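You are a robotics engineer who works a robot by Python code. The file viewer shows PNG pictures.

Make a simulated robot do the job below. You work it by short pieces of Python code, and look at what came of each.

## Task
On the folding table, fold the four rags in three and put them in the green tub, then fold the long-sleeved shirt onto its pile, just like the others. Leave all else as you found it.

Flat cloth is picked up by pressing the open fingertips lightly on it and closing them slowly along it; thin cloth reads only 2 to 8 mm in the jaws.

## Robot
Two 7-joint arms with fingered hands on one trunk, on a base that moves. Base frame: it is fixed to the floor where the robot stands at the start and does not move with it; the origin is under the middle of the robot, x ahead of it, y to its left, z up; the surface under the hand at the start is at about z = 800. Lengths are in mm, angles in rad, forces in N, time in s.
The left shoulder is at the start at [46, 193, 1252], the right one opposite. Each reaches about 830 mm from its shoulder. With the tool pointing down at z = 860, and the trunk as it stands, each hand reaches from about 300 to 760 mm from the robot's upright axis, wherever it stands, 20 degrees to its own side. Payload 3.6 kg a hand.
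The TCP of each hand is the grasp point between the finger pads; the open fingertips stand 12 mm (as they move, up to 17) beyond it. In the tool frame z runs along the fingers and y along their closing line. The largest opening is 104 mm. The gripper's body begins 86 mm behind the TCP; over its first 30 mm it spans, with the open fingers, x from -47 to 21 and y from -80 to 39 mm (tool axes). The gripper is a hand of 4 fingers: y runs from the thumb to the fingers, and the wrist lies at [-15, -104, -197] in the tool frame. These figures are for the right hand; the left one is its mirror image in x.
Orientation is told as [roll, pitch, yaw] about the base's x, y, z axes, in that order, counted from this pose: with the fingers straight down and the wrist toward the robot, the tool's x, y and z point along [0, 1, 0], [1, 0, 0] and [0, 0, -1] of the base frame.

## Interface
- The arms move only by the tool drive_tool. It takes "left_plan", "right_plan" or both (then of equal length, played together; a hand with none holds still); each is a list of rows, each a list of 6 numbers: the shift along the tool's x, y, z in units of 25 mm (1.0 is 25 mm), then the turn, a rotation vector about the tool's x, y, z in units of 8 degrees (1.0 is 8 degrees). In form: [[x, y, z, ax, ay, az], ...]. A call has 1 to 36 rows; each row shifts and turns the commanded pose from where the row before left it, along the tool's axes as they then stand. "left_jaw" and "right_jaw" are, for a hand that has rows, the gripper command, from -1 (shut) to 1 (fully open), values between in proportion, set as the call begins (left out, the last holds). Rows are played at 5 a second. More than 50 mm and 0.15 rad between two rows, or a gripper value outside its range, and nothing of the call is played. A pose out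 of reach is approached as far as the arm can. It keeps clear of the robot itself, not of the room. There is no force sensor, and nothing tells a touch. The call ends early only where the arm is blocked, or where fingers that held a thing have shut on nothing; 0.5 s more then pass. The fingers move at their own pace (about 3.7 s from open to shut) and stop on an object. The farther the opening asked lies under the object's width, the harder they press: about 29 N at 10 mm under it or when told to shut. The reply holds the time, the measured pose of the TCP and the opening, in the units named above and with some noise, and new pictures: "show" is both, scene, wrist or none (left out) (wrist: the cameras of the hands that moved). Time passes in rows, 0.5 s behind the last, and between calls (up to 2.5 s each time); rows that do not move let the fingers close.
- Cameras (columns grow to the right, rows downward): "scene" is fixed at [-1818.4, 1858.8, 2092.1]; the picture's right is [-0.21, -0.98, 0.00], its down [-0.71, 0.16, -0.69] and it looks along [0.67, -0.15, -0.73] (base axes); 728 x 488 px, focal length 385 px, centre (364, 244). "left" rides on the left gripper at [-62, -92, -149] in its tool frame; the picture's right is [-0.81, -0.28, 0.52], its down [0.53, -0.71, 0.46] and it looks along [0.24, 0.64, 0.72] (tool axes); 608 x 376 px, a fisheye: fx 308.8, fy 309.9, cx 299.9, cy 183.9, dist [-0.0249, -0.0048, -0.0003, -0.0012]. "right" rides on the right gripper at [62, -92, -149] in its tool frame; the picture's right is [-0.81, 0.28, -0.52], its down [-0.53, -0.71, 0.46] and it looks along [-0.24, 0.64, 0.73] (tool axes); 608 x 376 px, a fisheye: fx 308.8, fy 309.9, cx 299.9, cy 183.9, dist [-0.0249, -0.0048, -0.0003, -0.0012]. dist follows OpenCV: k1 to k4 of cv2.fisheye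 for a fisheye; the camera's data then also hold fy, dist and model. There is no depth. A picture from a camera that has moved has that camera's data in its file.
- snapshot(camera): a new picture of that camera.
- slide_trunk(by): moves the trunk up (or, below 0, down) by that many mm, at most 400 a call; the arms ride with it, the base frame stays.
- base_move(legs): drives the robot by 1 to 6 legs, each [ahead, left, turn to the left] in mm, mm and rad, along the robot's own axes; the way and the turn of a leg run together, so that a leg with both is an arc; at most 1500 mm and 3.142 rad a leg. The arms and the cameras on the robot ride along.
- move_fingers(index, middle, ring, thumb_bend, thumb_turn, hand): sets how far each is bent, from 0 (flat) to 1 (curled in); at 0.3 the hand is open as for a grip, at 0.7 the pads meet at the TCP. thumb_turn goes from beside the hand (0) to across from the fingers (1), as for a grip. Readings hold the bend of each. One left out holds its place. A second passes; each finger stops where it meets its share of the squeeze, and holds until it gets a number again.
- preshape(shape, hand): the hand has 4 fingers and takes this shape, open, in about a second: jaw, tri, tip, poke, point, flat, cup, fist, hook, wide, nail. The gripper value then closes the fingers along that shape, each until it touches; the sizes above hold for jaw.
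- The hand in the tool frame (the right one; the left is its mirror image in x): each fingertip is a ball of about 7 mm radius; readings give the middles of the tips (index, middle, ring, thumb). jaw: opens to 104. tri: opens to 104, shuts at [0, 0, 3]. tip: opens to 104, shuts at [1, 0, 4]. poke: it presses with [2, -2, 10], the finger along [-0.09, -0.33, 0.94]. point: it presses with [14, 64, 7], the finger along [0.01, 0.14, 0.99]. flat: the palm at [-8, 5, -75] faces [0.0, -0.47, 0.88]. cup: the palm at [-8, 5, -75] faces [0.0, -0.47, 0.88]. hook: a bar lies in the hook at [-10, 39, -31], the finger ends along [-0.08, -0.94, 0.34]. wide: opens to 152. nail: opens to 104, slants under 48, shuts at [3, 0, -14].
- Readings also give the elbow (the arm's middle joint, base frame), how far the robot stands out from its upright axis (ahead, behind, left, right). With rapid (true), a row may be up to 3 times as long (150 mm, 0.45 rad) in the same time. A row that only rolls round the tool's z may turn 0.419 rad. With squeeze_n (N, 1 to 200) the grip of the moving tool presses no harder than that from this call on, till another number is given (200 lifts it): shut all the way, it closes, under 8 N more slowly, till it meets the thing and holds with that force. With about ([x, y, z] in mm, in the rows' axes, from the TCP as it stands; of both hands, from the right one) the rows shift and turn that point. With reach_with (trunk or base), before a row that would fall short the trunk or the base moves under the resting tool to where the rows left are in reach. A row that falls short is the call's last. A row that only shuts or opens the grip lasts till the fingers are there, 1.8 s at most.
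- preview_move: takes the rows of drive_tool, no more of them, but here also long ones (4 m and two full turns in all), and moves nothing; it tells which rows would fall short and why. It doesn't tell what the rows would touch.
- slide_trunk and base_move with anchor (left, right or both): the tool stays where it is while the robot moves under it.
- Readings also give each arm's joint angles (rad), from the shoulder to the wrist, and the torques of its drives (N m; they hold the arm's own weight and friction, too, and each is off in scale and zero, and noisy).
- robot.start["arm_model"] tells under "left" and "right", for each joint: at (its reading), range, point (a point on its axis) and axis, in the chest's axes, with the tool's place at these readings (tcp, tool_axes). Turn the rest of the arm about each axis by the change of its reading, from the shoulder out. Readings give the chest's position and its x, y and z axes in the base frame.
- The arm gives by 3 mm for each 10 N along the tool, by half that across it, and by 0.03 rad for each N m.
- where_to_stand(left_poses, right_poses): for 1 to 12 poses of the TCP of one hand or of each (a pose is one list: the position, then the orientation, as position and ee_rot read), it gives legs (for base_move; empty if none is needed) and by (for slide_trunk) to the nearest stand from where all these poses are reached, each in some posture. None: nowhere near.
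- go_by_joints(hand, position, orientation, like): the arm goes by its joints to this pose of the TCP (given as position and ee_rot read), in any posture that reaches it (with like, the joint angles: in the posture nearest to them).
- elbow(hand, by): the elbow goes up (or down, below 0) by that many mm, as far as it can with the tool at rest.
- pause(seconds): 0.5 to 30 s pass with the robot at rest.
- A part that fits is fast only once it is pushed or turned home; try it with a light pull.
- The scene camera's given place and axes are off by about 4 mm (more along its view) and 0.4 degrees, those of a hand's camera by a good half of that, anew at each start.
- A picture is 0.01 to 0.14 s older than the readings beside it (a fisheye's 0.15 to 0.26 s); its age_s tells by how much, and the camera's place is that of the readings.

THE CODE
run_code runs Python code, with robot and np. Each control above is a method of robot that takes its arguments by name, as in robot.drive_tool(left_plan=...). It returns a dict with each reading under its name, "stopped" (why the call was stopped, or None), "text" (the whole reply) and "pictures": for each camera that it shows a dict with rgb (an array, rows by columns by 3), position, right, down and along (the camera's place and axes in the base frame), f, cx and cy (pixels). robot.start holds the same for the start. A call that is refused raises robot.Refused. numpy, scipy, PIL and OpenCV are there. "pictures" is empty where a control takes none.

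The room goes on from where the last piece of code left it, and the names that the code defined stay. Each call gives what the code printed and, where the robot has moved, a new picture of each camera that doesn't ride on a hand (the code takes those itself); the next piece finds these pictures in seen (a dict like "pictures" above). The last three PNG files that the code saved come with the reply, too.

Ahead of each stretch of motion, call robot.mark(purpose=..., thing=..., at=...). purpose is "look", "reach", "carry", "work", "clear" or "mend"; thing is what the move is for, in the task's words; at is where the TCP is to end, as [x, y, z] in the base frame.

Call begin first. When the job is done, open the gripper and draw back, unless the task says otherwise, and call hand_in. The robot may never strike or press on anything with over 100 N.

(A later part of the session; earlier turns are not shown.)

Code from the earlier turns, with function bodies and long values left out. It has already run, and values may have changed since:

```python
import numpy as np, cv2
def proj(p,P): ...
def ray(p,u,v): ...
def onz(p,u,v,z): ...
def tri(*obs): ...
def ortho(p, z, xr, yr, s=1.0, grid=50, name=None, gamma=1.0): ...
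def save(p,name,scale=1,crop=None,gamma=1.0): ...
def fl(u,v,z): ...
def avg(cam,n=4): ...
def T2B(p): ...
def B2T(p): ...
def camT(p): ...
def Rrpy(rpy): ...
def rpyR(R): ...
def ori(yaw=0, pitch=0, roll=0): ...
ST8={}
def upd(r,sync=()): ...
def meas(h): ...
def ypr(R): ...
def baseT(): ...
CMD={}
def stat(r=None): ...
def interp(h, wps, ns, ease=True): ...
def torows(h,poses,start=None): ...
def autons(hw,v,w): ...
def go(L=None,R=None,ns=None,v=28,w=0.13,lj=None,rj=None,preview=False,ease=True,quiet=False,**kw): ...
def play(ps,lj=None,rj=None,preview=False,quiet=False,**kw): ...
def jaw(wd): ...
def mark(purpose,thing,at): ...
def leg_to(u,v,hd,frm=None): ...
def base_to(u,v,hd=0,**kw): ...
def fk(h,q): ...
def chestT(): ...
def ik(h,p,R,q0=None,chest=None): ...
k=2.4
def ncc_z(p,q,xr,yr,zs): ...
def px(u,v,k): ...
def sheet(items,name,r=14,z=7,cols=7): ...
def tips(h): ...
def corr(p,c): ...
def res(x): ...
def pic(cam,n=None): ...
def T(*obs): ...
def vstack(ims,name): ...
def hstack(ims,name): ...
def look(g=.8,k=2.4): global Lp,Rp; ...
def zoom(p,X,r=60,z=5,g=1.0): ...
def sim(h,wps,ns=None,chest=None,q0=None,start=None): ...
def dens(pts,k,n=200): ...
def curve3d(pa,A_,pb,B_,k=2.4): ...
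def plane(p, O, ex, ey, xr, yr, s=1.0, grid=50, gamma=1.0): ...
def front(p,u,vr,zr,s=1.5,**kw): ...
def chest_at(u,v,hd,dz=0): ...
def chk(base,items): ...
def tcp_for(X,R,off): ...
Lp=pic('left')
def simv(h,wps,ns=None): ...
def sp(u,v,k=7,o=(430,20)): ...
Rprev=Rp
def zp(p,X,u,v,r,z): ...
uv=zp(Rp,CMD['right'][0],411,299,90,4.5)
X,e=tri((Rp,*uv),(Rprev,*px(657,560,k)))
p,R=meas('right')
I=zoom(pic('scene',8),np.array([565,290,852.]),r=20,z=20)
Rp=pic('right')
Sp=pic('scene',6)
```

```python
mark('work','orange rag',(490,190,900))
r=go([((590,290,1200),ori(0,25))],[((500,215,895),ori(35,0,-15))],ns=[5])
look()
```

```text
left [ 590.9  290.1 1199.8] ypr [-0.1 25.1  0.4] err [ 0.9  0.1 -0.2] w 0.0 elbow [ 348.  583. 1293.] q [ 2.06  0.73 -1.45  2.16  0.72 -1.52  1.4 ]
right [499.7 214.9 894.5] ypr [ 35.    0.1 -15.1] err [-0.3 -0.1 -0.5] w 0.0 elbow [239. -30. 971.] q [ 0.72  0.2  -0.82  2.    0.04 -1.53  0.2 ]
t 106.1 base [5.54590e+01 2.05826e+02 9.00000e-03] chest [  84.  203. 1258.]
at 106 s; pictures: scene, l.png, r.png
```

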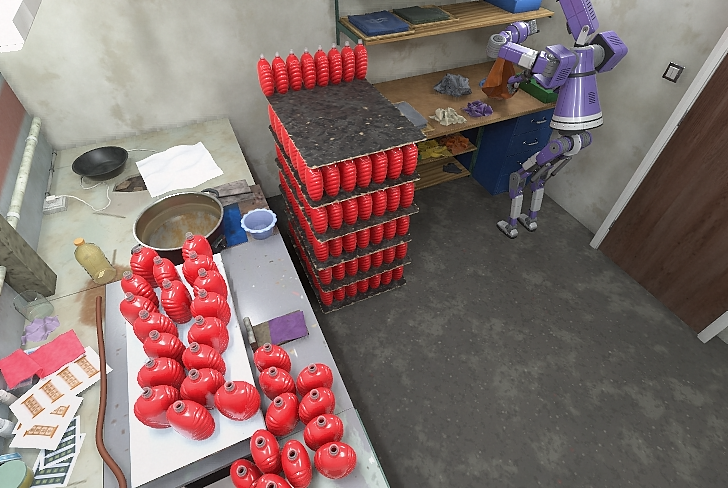

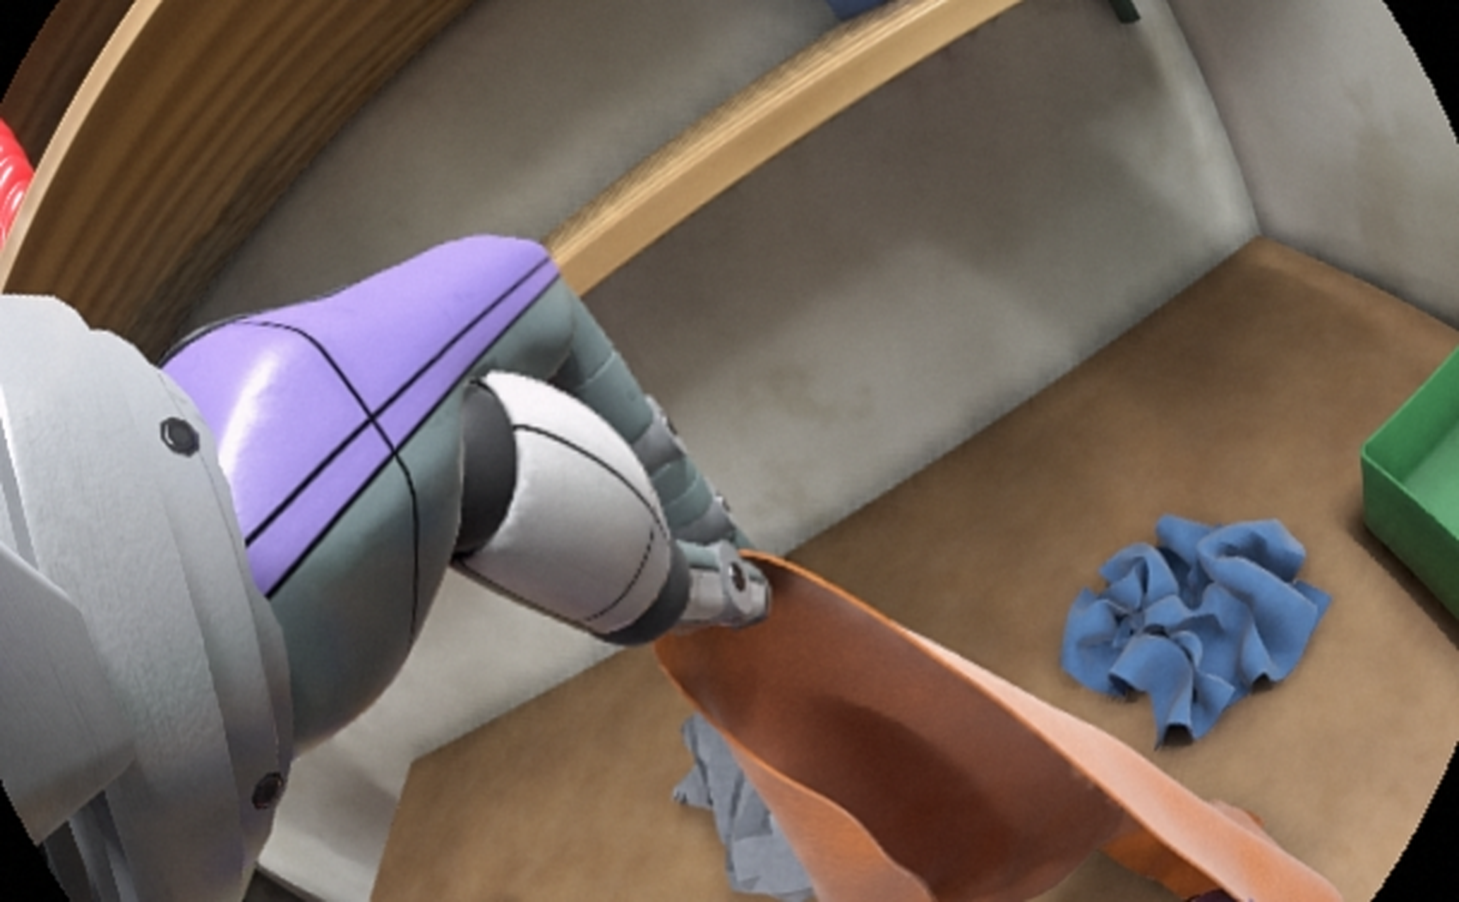

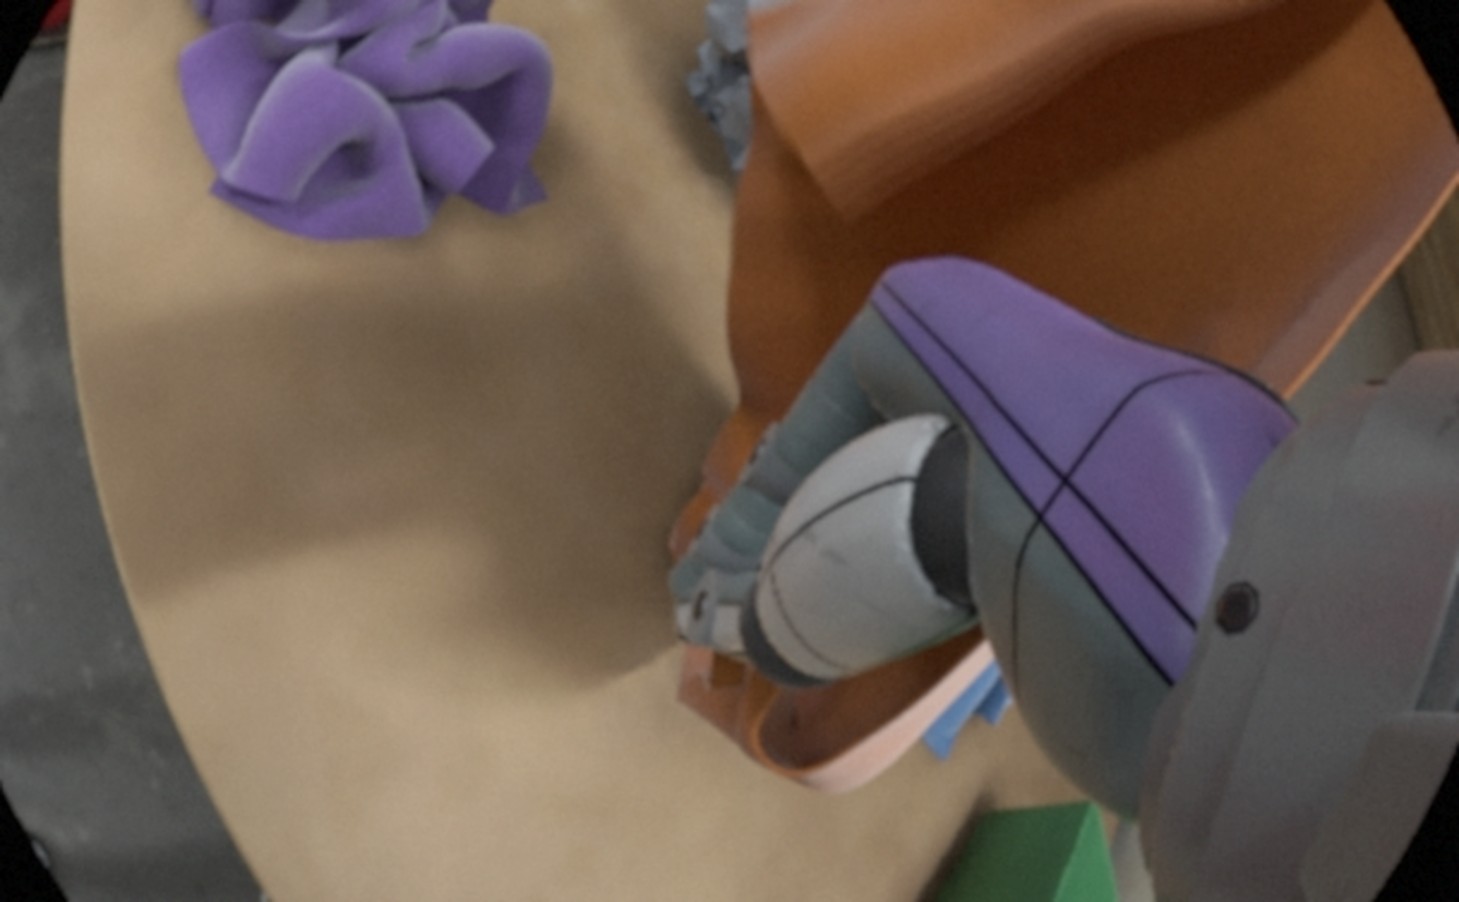

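```python
mark('work','orange rag',(540,110,825))
r=go([((580,285,1185),ori(-5,25)),((575,275,1150),ori(-10,22))],[((510,140,880),ori(25,0,0)),((545,110,826),ori(10,0,0))],ns=[4,4],quiet=True)
mark('reach','orange rag',(480,150,890))
r=go(None,[((545,110,826),),((520,105,860),ori(10,0,10)),((470,150,895),ori(10,0,55))],ns=[3,3,7],rj=jaw(56))
look(); Sp=pic('scene',6); zoom(Sp,np.array([565,290,900.]),r=30,z=14).save('s.png')
```

```text
left [ 575.7  274.7 1149.5] ypr [-10.1  21.8   0.2] err [ 0.7 -0.3 -0.5] w 0.0 elbow [ 339.  598. 1270.] q [ 1.98  0.79 -1.49  2.21  0.7  -1.34  1.34]
right [470.3 149.5 894. ] ypr [10.2 -0.1 55.2] err [ 0.3 -0.5 -1. ] w 55.6 elbow [115. -83. 952.] q [ 0.27  0.31 -0.08  1.92  1.14 -1.06  0.24]
t 112.2 base [5.54590e+01 2.05826e+02 9.00000e-03] chest [  84.  202. 1258.]
at 112 s; pictures: scene, l.png, r.png, s.png
```

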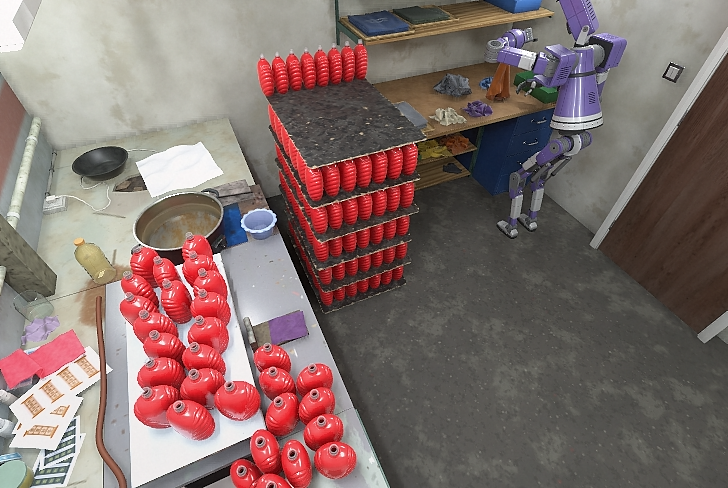

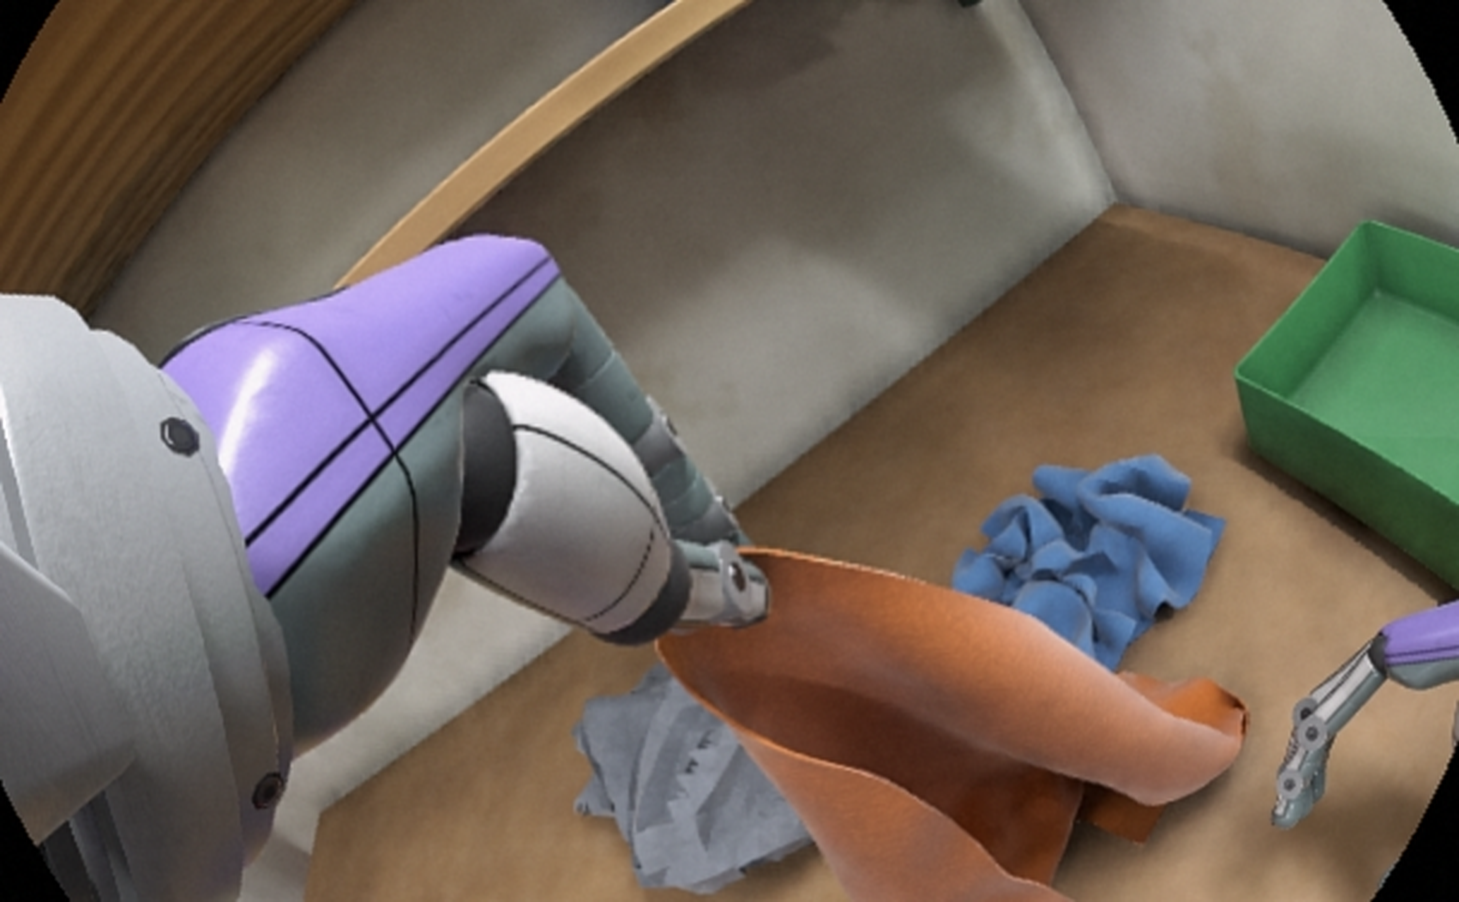

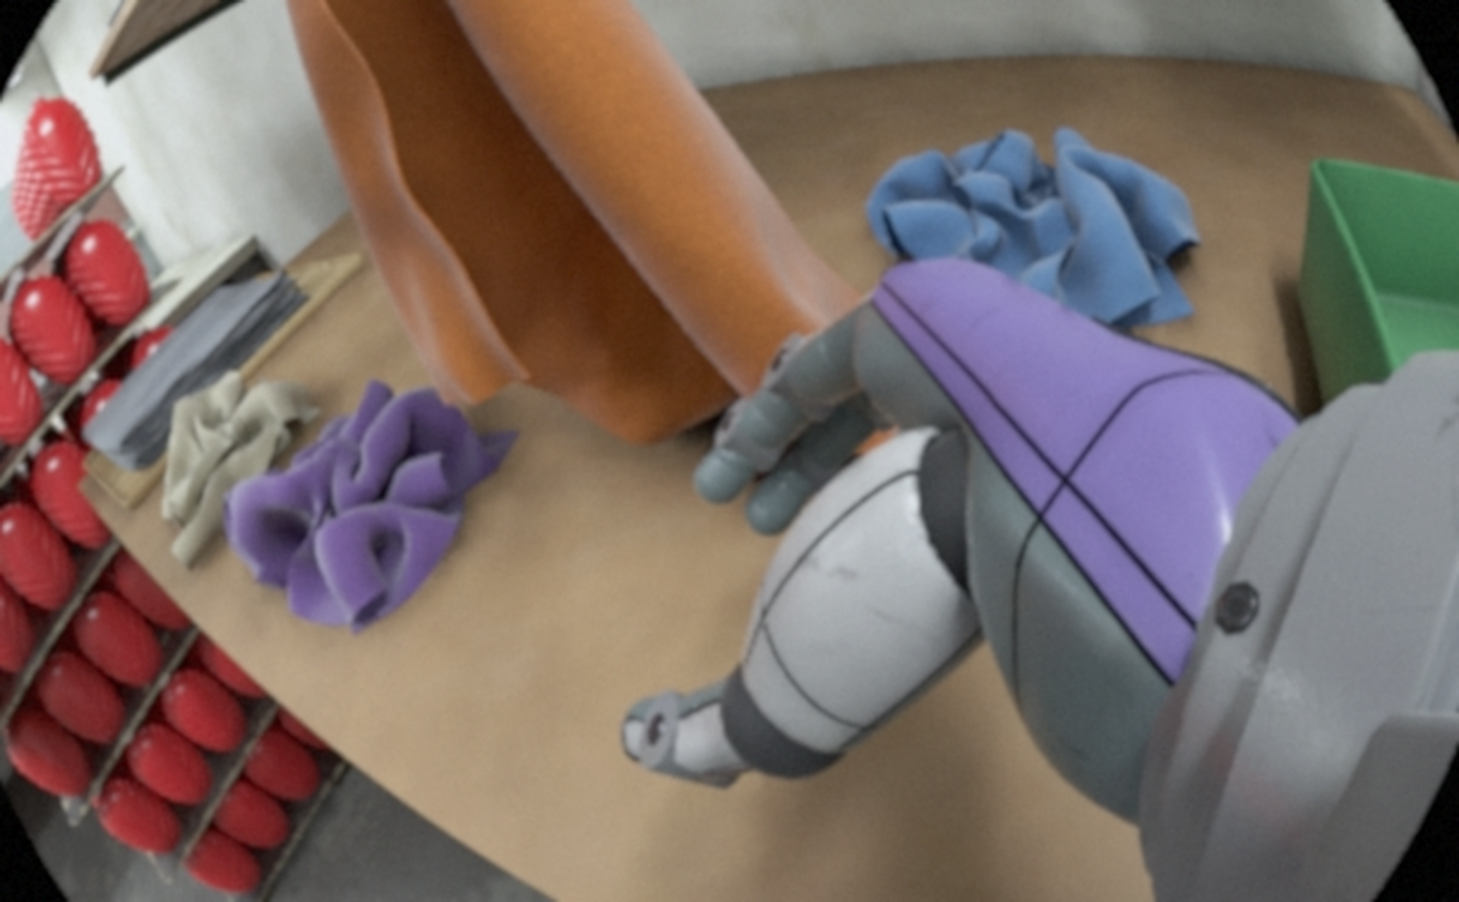

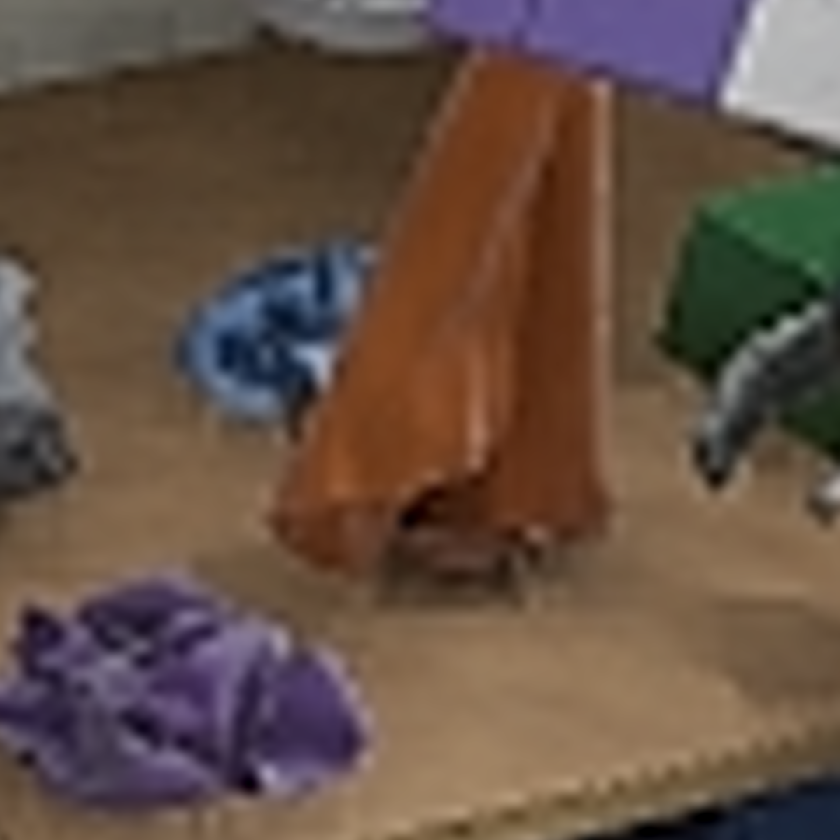

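```python
X0=np.array([565,290,900.])
print('D',tri((Rp,*px(528,376,k)),(Sp,*zp(Sp,X0,497,470,30,14))))
print('fold',tri((Rp,*px(468,403,k)),(Sp,*zp(Sp,X0,272,520,30,14))))
for z in (900,885,870): print(onz(Lp,*px(1075,905,k),z).round(),onz(Rp,*px(528,376,k),z).round())
Rprev=Rp
```

```text
D (array([534.4, 267.5, 893.7]), [9.7, 9.7])
fold (array([563.5, 367.8, 862.9]), [1.2, 1.2])
[539. 265. 900.] [542. 271. 900.]
[544. 266. 885.] [558. 297. 885.]
[549. 267. 870.] [575. 322. 870.]
at 112 s; pictures: none, as the robot has not moved
```

```python
RD=ori(-30,0,65); pin=np.array([544,282,908.])
Rw=[(pin-RD[:,2]*45,RD)]
sim('right',Rw+[(pin,RD)])
mark('reach','orange rag',pin)
r=go(None,Rw,rj=jaw(40))
look()
```

```text
right maxerr 0.0 q [ 0.14 -0.4  -0.21  1.85  0.07 -0.54  0.76] elbow [ 74. 137. 966.] v range -65.0 137.0 zmin 939.0 wrist [410. 192. 959.]
left [ 575.5  275.  1149.7] ypr [-10.1  21.8   0.2] err [ 0.5 -0.  -0.3] w 0.0 elbow [ 339.  598. 1271.] q [ 1.98  0.79 -1.5   2.21  0.7  -1.33  1.34]
right [523.8 245.5 926.6] ypr [-30.   -0.1  64.9] err [ 0.2 -1.2 -0.4] w 40.2 elbow [116. -36. 942.] q [ 0.3   0.2  -0.6   2.01 -0.32 -0.71  1.78]
t 116.1 base [5.54590e+01 2.05826e+02 9.00000e-03] chest [  84.  203. 1258.]
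at 116 s; pictures: scene, l.png, r.png
```

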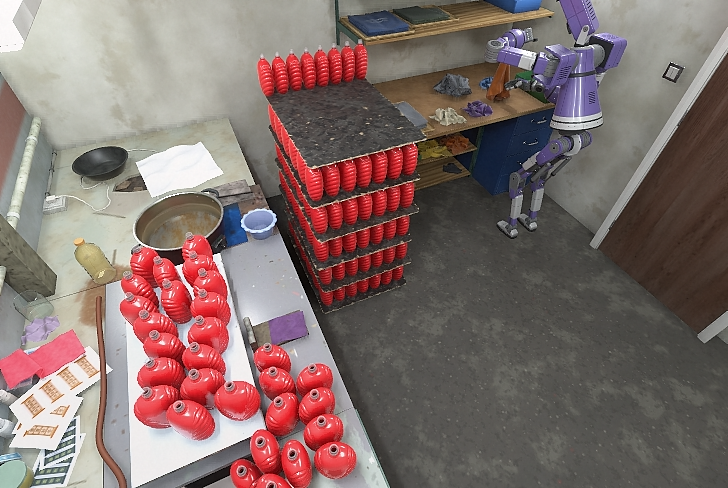

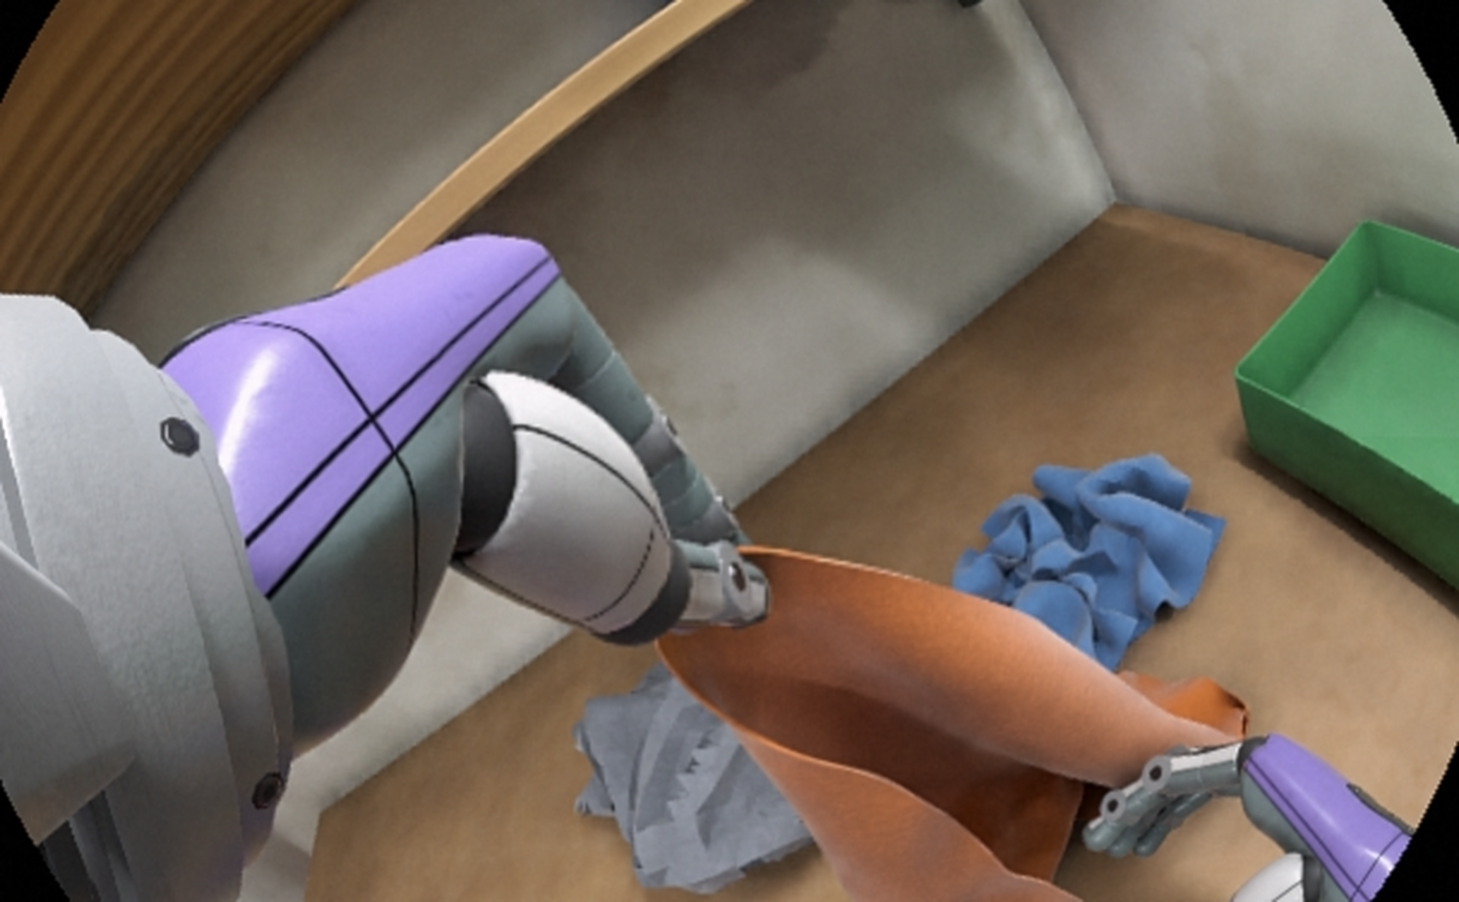

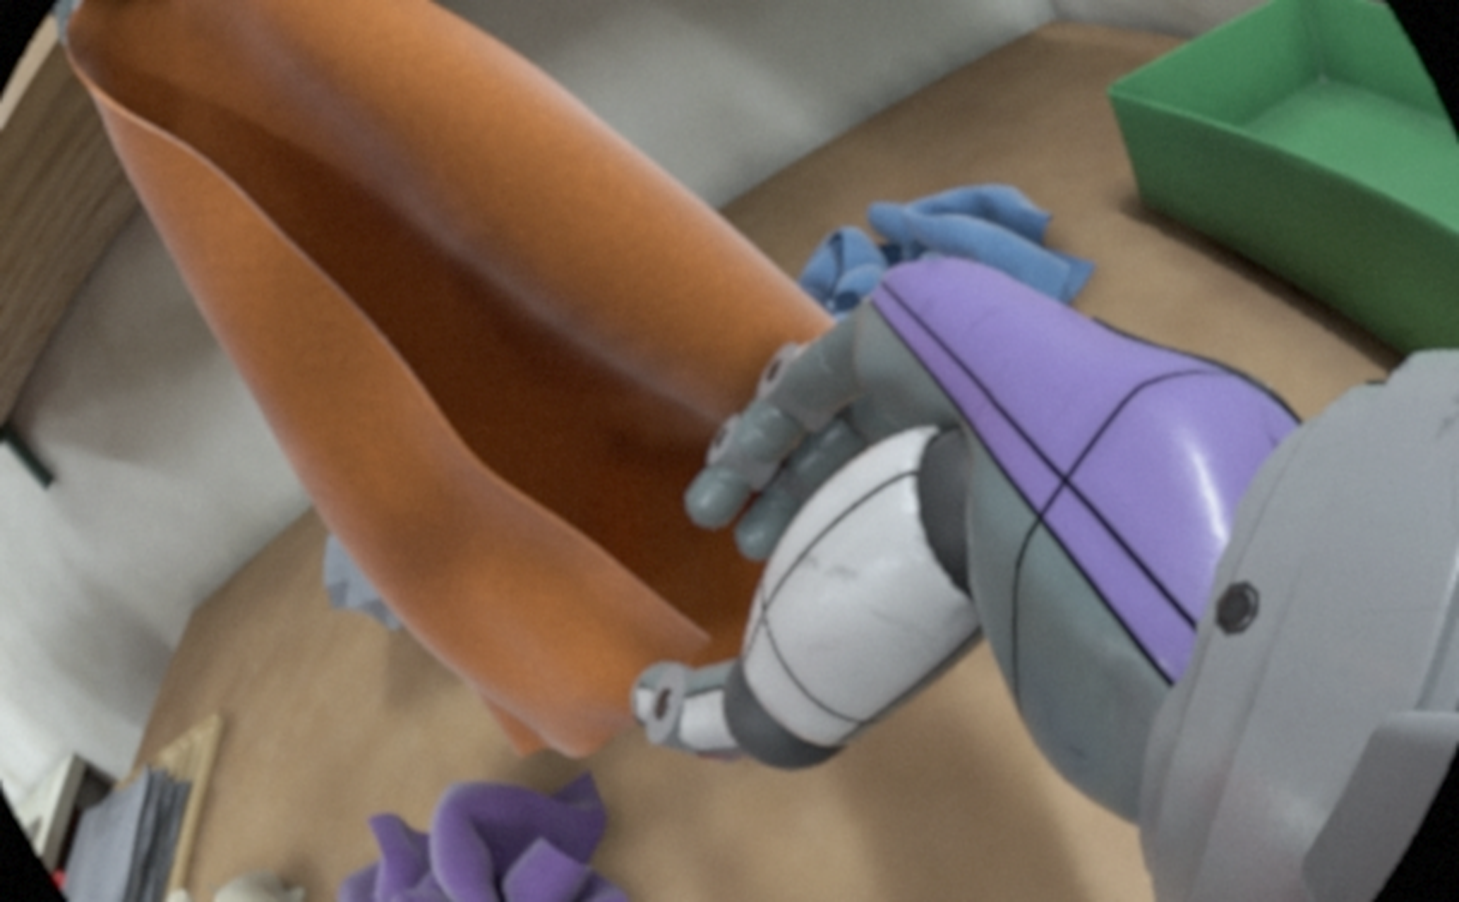

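```python
Dp,e=T((Rp,712,638,k),(Rprev,528,376,k)); print(Dp,e)
pin=Dp+[3,15,11]
mark('reach','orange rag',pin)
r=go(None,[(pin,RD)],ns=[4],quiet=True)
Ra=pic('right')
r=go(None,[(pin,RD)],ns=[8],rj=-1,squeeze_n=15)
print(ST8['right_fingertips'])
Rp=pic('right'); hstack([zoom(Ra,pin,r=90,z=4),zoom(Rp,pin,r=90,z=4)],'a.png')
```

```text
[530.1 255.2 907.8] [2.1, 2.1]
left [ 575.6  274.8 1149.5] ypr [-10.   21.8   0.2] err [ 0.6 -0.2 -0.5] w 0.0 elbow [ 339.  598. 1270.] q [ 1.98  0.79 -1.5   2.21  0.7  -1.33  1.34]
right [533.3 269.9 918. ] ypr [-29.9  -0.1  64.9] err [ 0.2 -0.3 -0.8] w 0.0 elbow [134. -25. 942.] q [ 0.36  0.17 -0.67  1.92 -0.4  -0.71  1.86]
t 121.7 base [5.54590e+01 2.05826e+02 9.00000e-03] chest [  84.  203. 1258.]
[[3.1, 2.7, 4.6], [-12.6, -0.4, 4.3], [-27.3, -0.3, 0.0], [-1.4, -7.6, 3.1]]
at 122 s; pictures: scene, a.png
```

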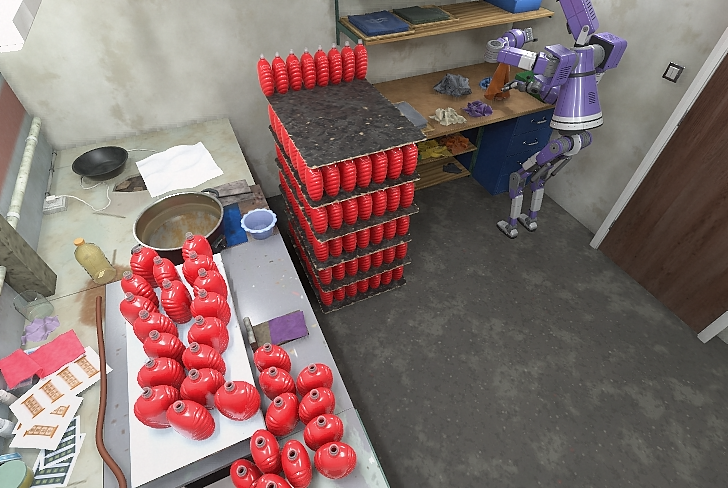

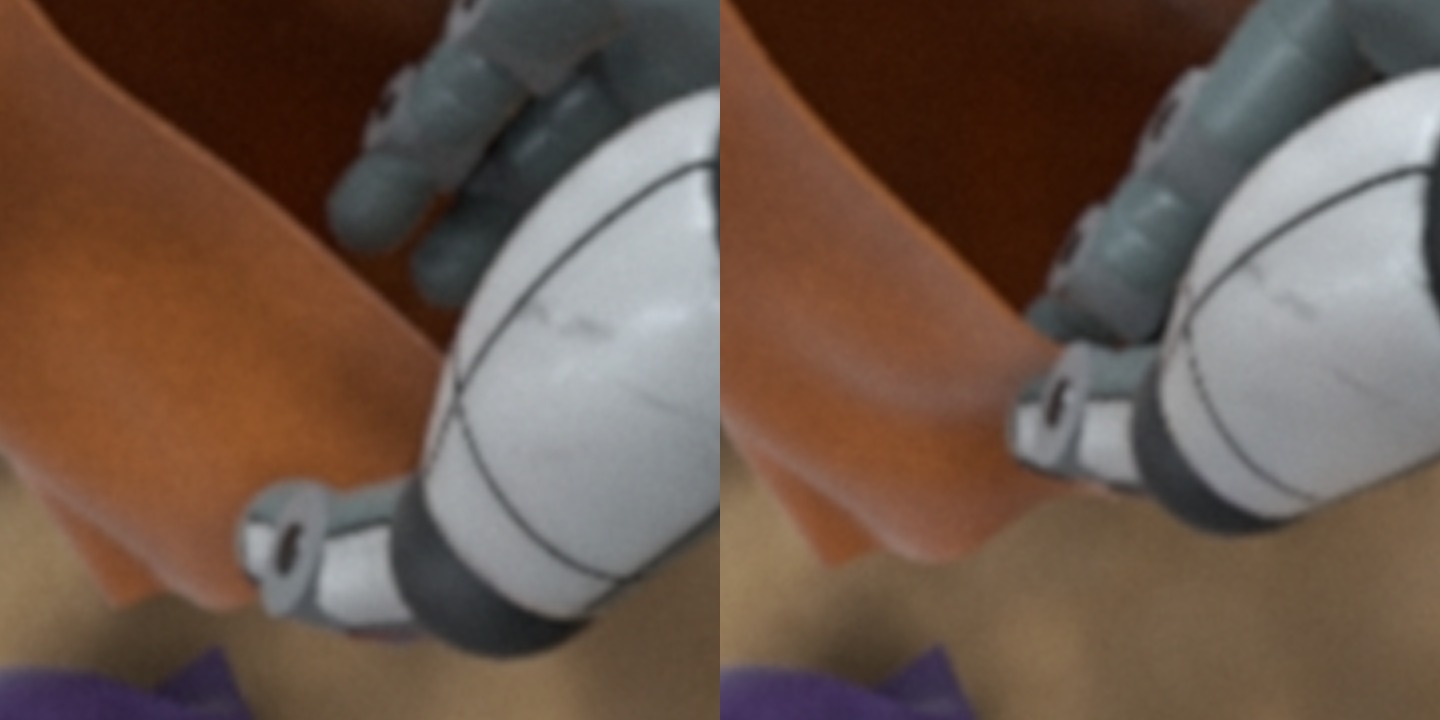

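```python
Lw=[((560,300,1130),ori(-5,20)),((545,305,1070),ori(5,15))]
Rw=[((530,160,985),ori(-5,5,35)),((545,75,1070),ori(20,15,5))]
ns=[6,7]; sim('left',Lw,ns); sim('right',Rw,ns)
mark('work','orange rag',(545,75,1070))
r=go(Lw,Rw,ns=ns)
look()
```

```text
left maxerr 0.0 q [ 1.86  0.76 -1.58  2.28  0.6  -1.58  1.59] elbow [ 344.  592. 1238.] v range 592.0 610.0 zmin 1238.0 wrist [ 436.  310. 1200.]
right maxerr 0.0 q [ 1.16  0.97 -0.76  2.26  0.8  -1.19  0.76] elbow [ 262. -234. 1135.] v range -234.0 -47.0 zmin 948.0 wrist [ 453.   11. 1198.]
left [ 545.8  302.8 1069.6] ypr [ 5.1 15.1 -0. ] err [ 0.8 -2.2 -0.4] w 0.0 elbow [ 346.  590. 1238.] q [ 1.86  0.75 -1.58  2.27  0.6  -1.59  1.6 ]
right [ 545.3   76.2 1069.4] ypr [20.3 15.   4.9] err [ 0.3  1.2 -0.6] w 0.0 elbow [ 263. -235. 1136.] q [ 1.17  0.97 -0.77  2.26  0.81 -1.18  0.76]
t 124.8 base [5.54390e+01 2.05728e+02 9.00000e-03] chest [  84.  203. 1257.]
at 125 s; pictures: scene, l.png, r.png
```

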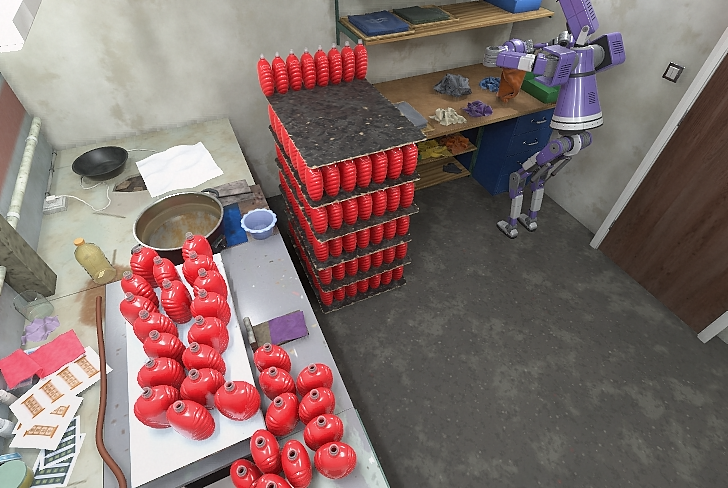

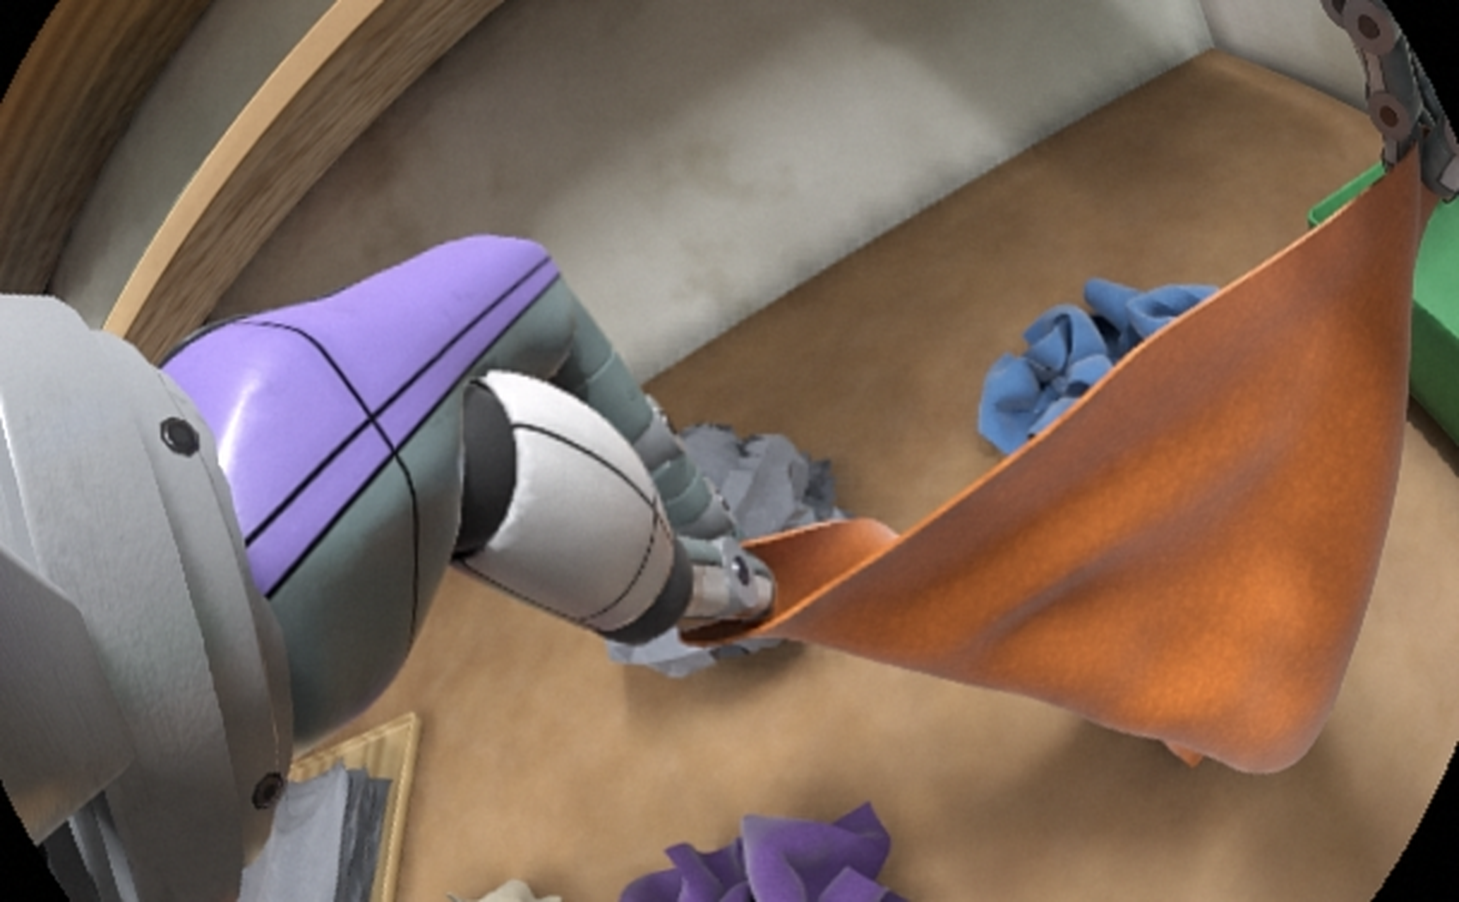

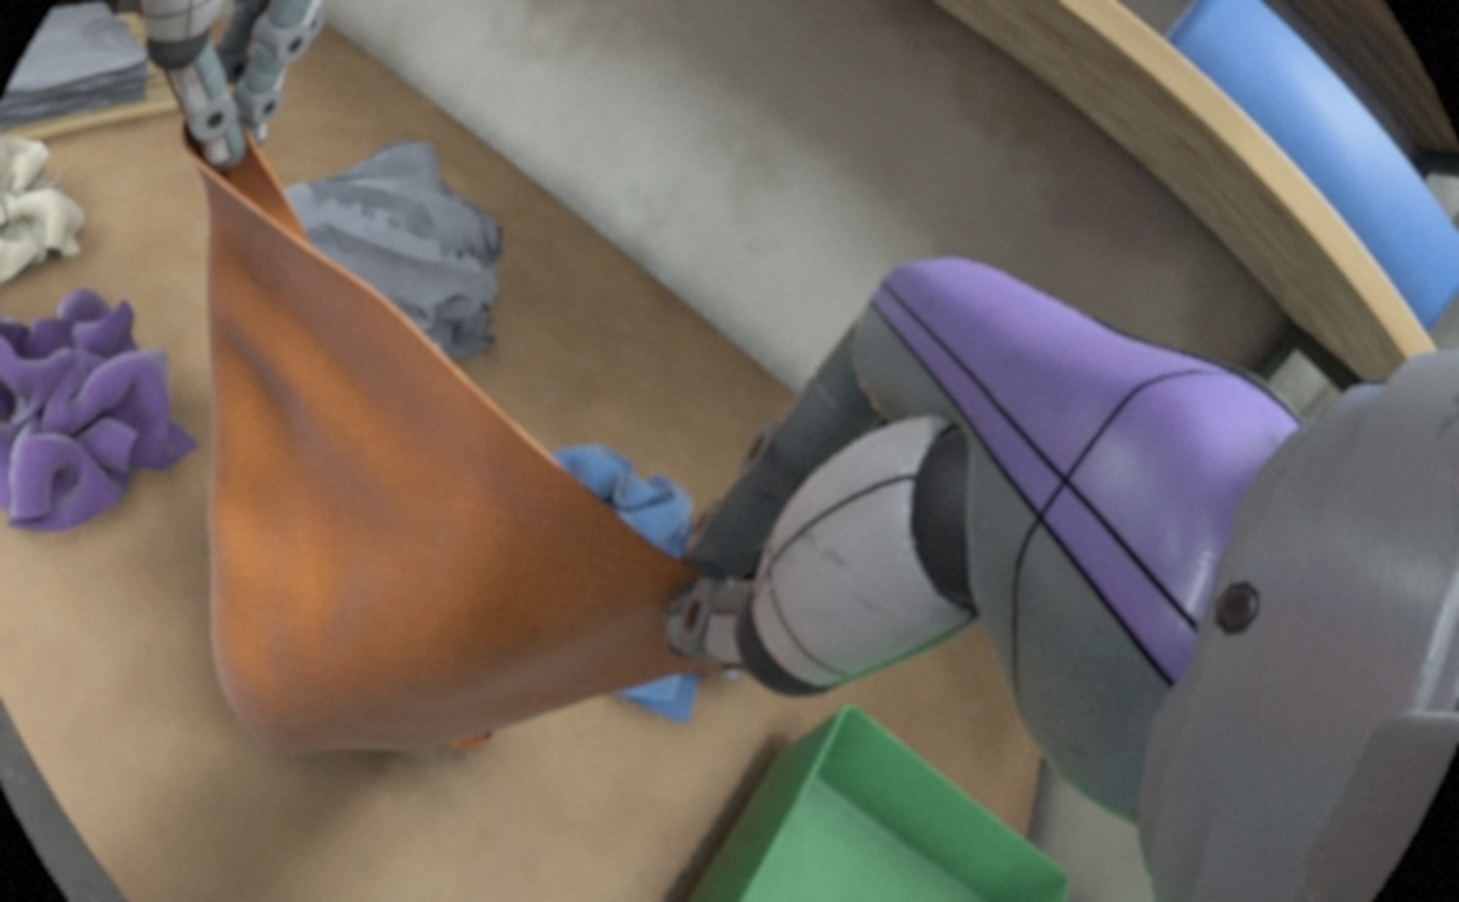

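```python
print(ST8['stands out'],ST8['right_joint torques'])
mark('mend','orange rag',(545,100,1070))
r=go([((545,305,1070),)],[((545,100,1070),ori(12,15,0))],ns=[2])
r=upd(robot.elbow(hand='right',by=-90)); stat(r); print(ST8['stands out'],ST8['right_joint torques'])
# wall position from the wall corner and the table edge in earlier pictures
print(onz(Lp,*px(1213,50,k),801).round(), onz(Lp,*px(1372,118,k),801).round())
```

```text
[530.0, 260.0, 450.0, 510.0] [11.14, 7.6, 7.49, -1.26, -0.98, -0.2, -0.18]
left [ 545.8  305.1 1069.6] ypr [ 5.  15.1  0.2] err [ 0.8  0.1 -0.4] w 0.0 elbow [ 346.  592. 1238.] q [ 1.86  0.76 -1.58  2.28  0.61 -1.58  1.59]
right [ 545.    99.4 1068.6] ypr [11.9 14.8  0. ] err [-0.  -0.6 -1.4] w 0.0 elbow [ 303. -195. 1119.] q [ 1.24  0.79 -0.87  2.3   0.56 -1.5   0.94]
t 125.8 base [5.54590e+01 2.05826e+02 9.00000e-03] chest [  84.  203. 1257.]
left [ 545.7  304.8 1069.6] ypr [ 5.  15.1  0.2] err [ 0.7 -0.2 -0.4] w 0.0 elbow [ 344.  591. 1239.] q [ 1.86  0.76 -1.59  2.27  0.6  -1.58  1.59]
right [ 544.9   99.  1068.9] ypr [12.  14.8  0. ] err [-0.1 -1.  -1.1] w 0.0 elbow [ 286. -129. 1038.] q [ 0.95  0.51 -0.5   2.3   0.41 -1.67  0.6 ]
t 127.0 base [5.54390e+01 2.05728e+02 9.00000e-03] chest [  83.  202. 1259.]
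[520.0, 260.0, 450.0, 410.0] [11.73, 3.26, 4.45, 2.05, -0.43, 0.79, 0.02]
[1177. -273.  801.] [ 906. -278.  801.]
at 127 s; pictures: scene
```

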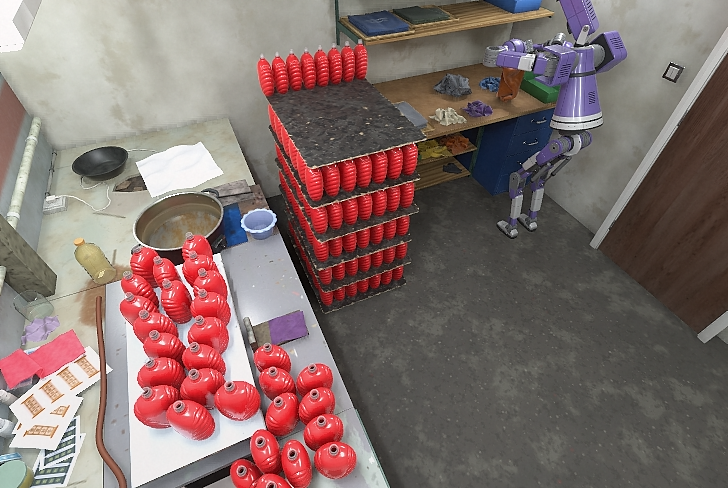

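```python
Sp=pic('scene',6)
ortho(Sp,0,(-700,700),(-700,500),0.7,grid=100,name='a.png')
```

```text
at 127 s; pictures: a.png
```

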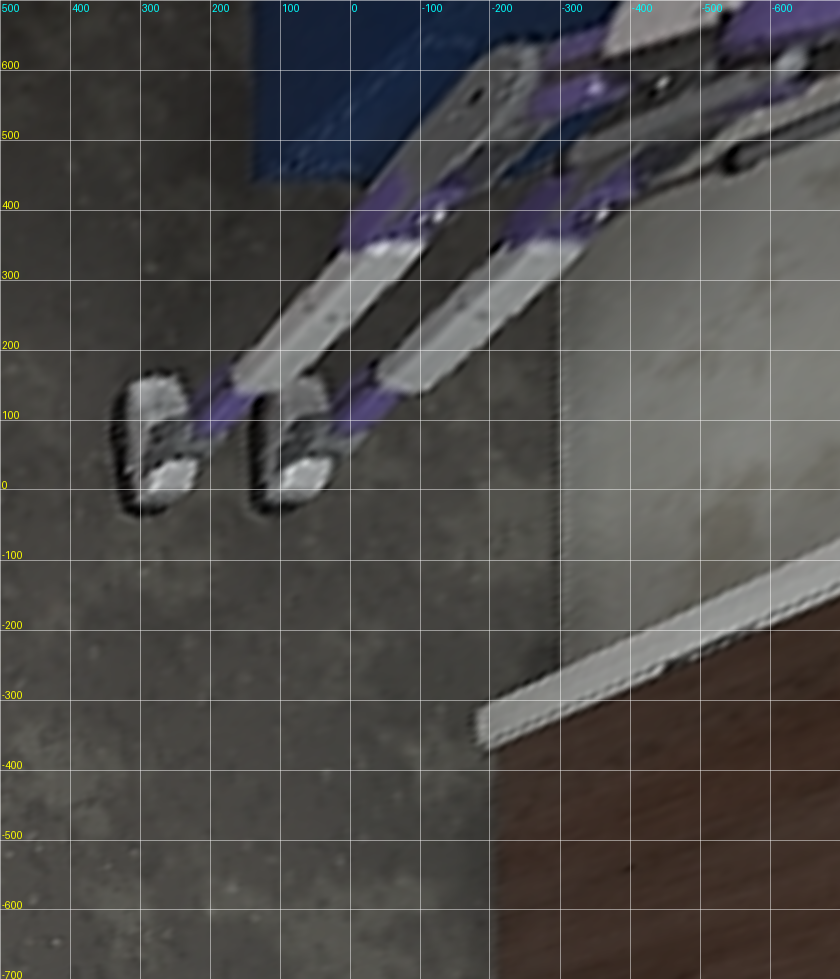

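```python
d=ray(Sp,673,72); print('switch',Sp['position']+d*(-297-Sp['position'][1])/d[1])
_play=play
def guard(ps):
    for h,x in ps.items():
        q=None
        for p,R in x:
            q,e,pts=ik(h,p,R,q); el=pts[3]
            if h=='right' and el[1]<-208: raise RuntimeError('right elbow near wall %s at %s'%(el.round(),p.round()))
            if h=='left' and el[1]>1160 and el[2]<1250: raise RuntimeError('left elbow near pallet %s'%el.round())
            if el[0]>310 and el[2]<900: raise RuntimeError('elbow near table %s'%el.round())
            for w in (pts[3],pts[5],pts[6]):
                if w[0]>715 and w[2]>1165: raise RuntimeError('%s arm near shelf %s'%(h,w.round()))
def play(ps,lj=None,rj=None,preview=False,quiet=False,force=False,**kw):
    if not preview and not force: guard(ps)
    return _play(ps,lj,rj,preview,quiet,**kw)
mark('mend','orange rag',(545,305,1070))
r=upd(robot.elbow(hand='left',by=-190)); stat(r)
for yaw,roll in ((70,-20),(100,-30),(120,-40),(140,-45)):
    print(yaw); sim('left',[((545,305,1070),ori(yaw,0,roll))])
```

```text
switch [-140.77915204 -297.         1191.97247717]
left [ 545.1  304.9 1069.9] ypr [ 4.9 14.8  0.1] err [ 0.1 -0.1 -0.1] w 0.0 elbow [ 309.  516. 1052.] q [ 1.07  0.45 -0.7   2.27  0.18 -1.88  0.88]
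right [ 544.8   99.2 1069.4] ypr [12.  14.8  0. ] err [-0.2 -0.8 -0.6] w 0.0 elbow [ 286. -130. 1039.] q [ 0.95  0.51 -0.5   2.3   0.41 -1.67  0.6 ]
t 128.7 base [5.54390e+01 2.05728e+02 9.00000e-03] chest [  83.  203. 1259.]
70
left maxerr 0.0 q [ 1.93  0.5  -1.61  2.02  1.01 -2.01  2.73] elbow [ 388.  521. 1259.] v range 503.0 548.0 zmin 1048.0 wrist [ 458.  261. 1209.]
100
left maxerr 29.1 q [ 0.79 -0.4  -0.4   1.9  -1.22 -2.01  1.58] elbow [ 250.  264. 1010.] v range 264.0 505.0 zmin 990.0 wrist [ 460.  227. 1180.]
120
left maxerr 50.8 q [ 0.77 -0.4  -0.44  1.77 -1.36 -2.01  1.98] elbow [ 245.  263. 1008.] v range 262.0 507.0 zmin 987.0 wrist [ 467.  206. 1154.]
140
left maxerr 99.9 q [ 0.78 -0.4  -0.41  1.64 -1.45 -2.01  2.26] elbow [ 247.  264. 1008.] v range 262.0 506.0 zmin 987.0 wrist [ 482.  204. 1130.]
at 129 s; pictures: scene
```

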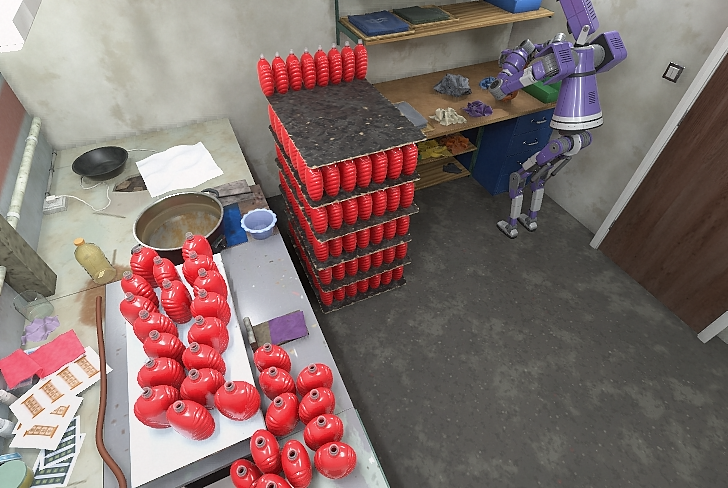

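```python
mark('work','orange rag',(345,312,1040))
base_to(-100,235,0)
Lw=[((345,312,1040),ori(50,12,-10))]; Rw=[((345,100,1040),ori(18,15,0))]
sim('left',Lw); sim('right',Rw); go(Lw,Rw,preview=True);
```

```text
left [ 390.8  328.8 1069.4] ypr [ 4.4 14.9  0.2] err [0. 0. 0.] w 0.0 elbow [ 156.  542. 1053.] q [ 1.07  0.45 -0.7   2.27  0.18 -1.88  0.88]
right [ 388.4  123.2 1068.6] ypr [11.5 14.8  0. ] err [0. 0. 0.] w 0.0 elbow [ 127. -103. 1039.] q [ 0.95  0.51 -0.5   2.3   0.41 -1.67  0.6 ]
t 130.6 base [-9.86800e+01  2.33123e+02 -2.00000e-03] chest [ -72.  231. 1259.]
left maxerr 0.0 q [ 0.67 -0.24 -0.56  2.17 -0.97 -2.01  0.82] elbow [ 67. 333. 978.] v range 333.0 528.0 zmin 975.0 wrist [ 249.  262. 1170.]
right maxerr 0.0 q [ 0.73  0.67 -0.39  2.44  0.52 -1.51  0.54] elbow [  67. -148. 1031.] v range -148.0 -115.0 zmin 1030.0 wrist [ 246.   52. 1170.]
6 rows: every row is in reach
left fingertips at the last pose, as now bent (base frame): [[281.0, 376.0, 1038.0], [269.0, 381.0, 1036.0], [253.0, 385.0, 1036.0], [276.0, 367.0, 1035.0]]
right fingertips at the last pose, as now bent (base frame): [[320.0, 170.0, 1037.0], [325.0, 156.0, 1036.0], [332.0, 141.0, 1040.0], [313.0, 162.0, 1036.0]]
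at 131 s; pictures: scene
```

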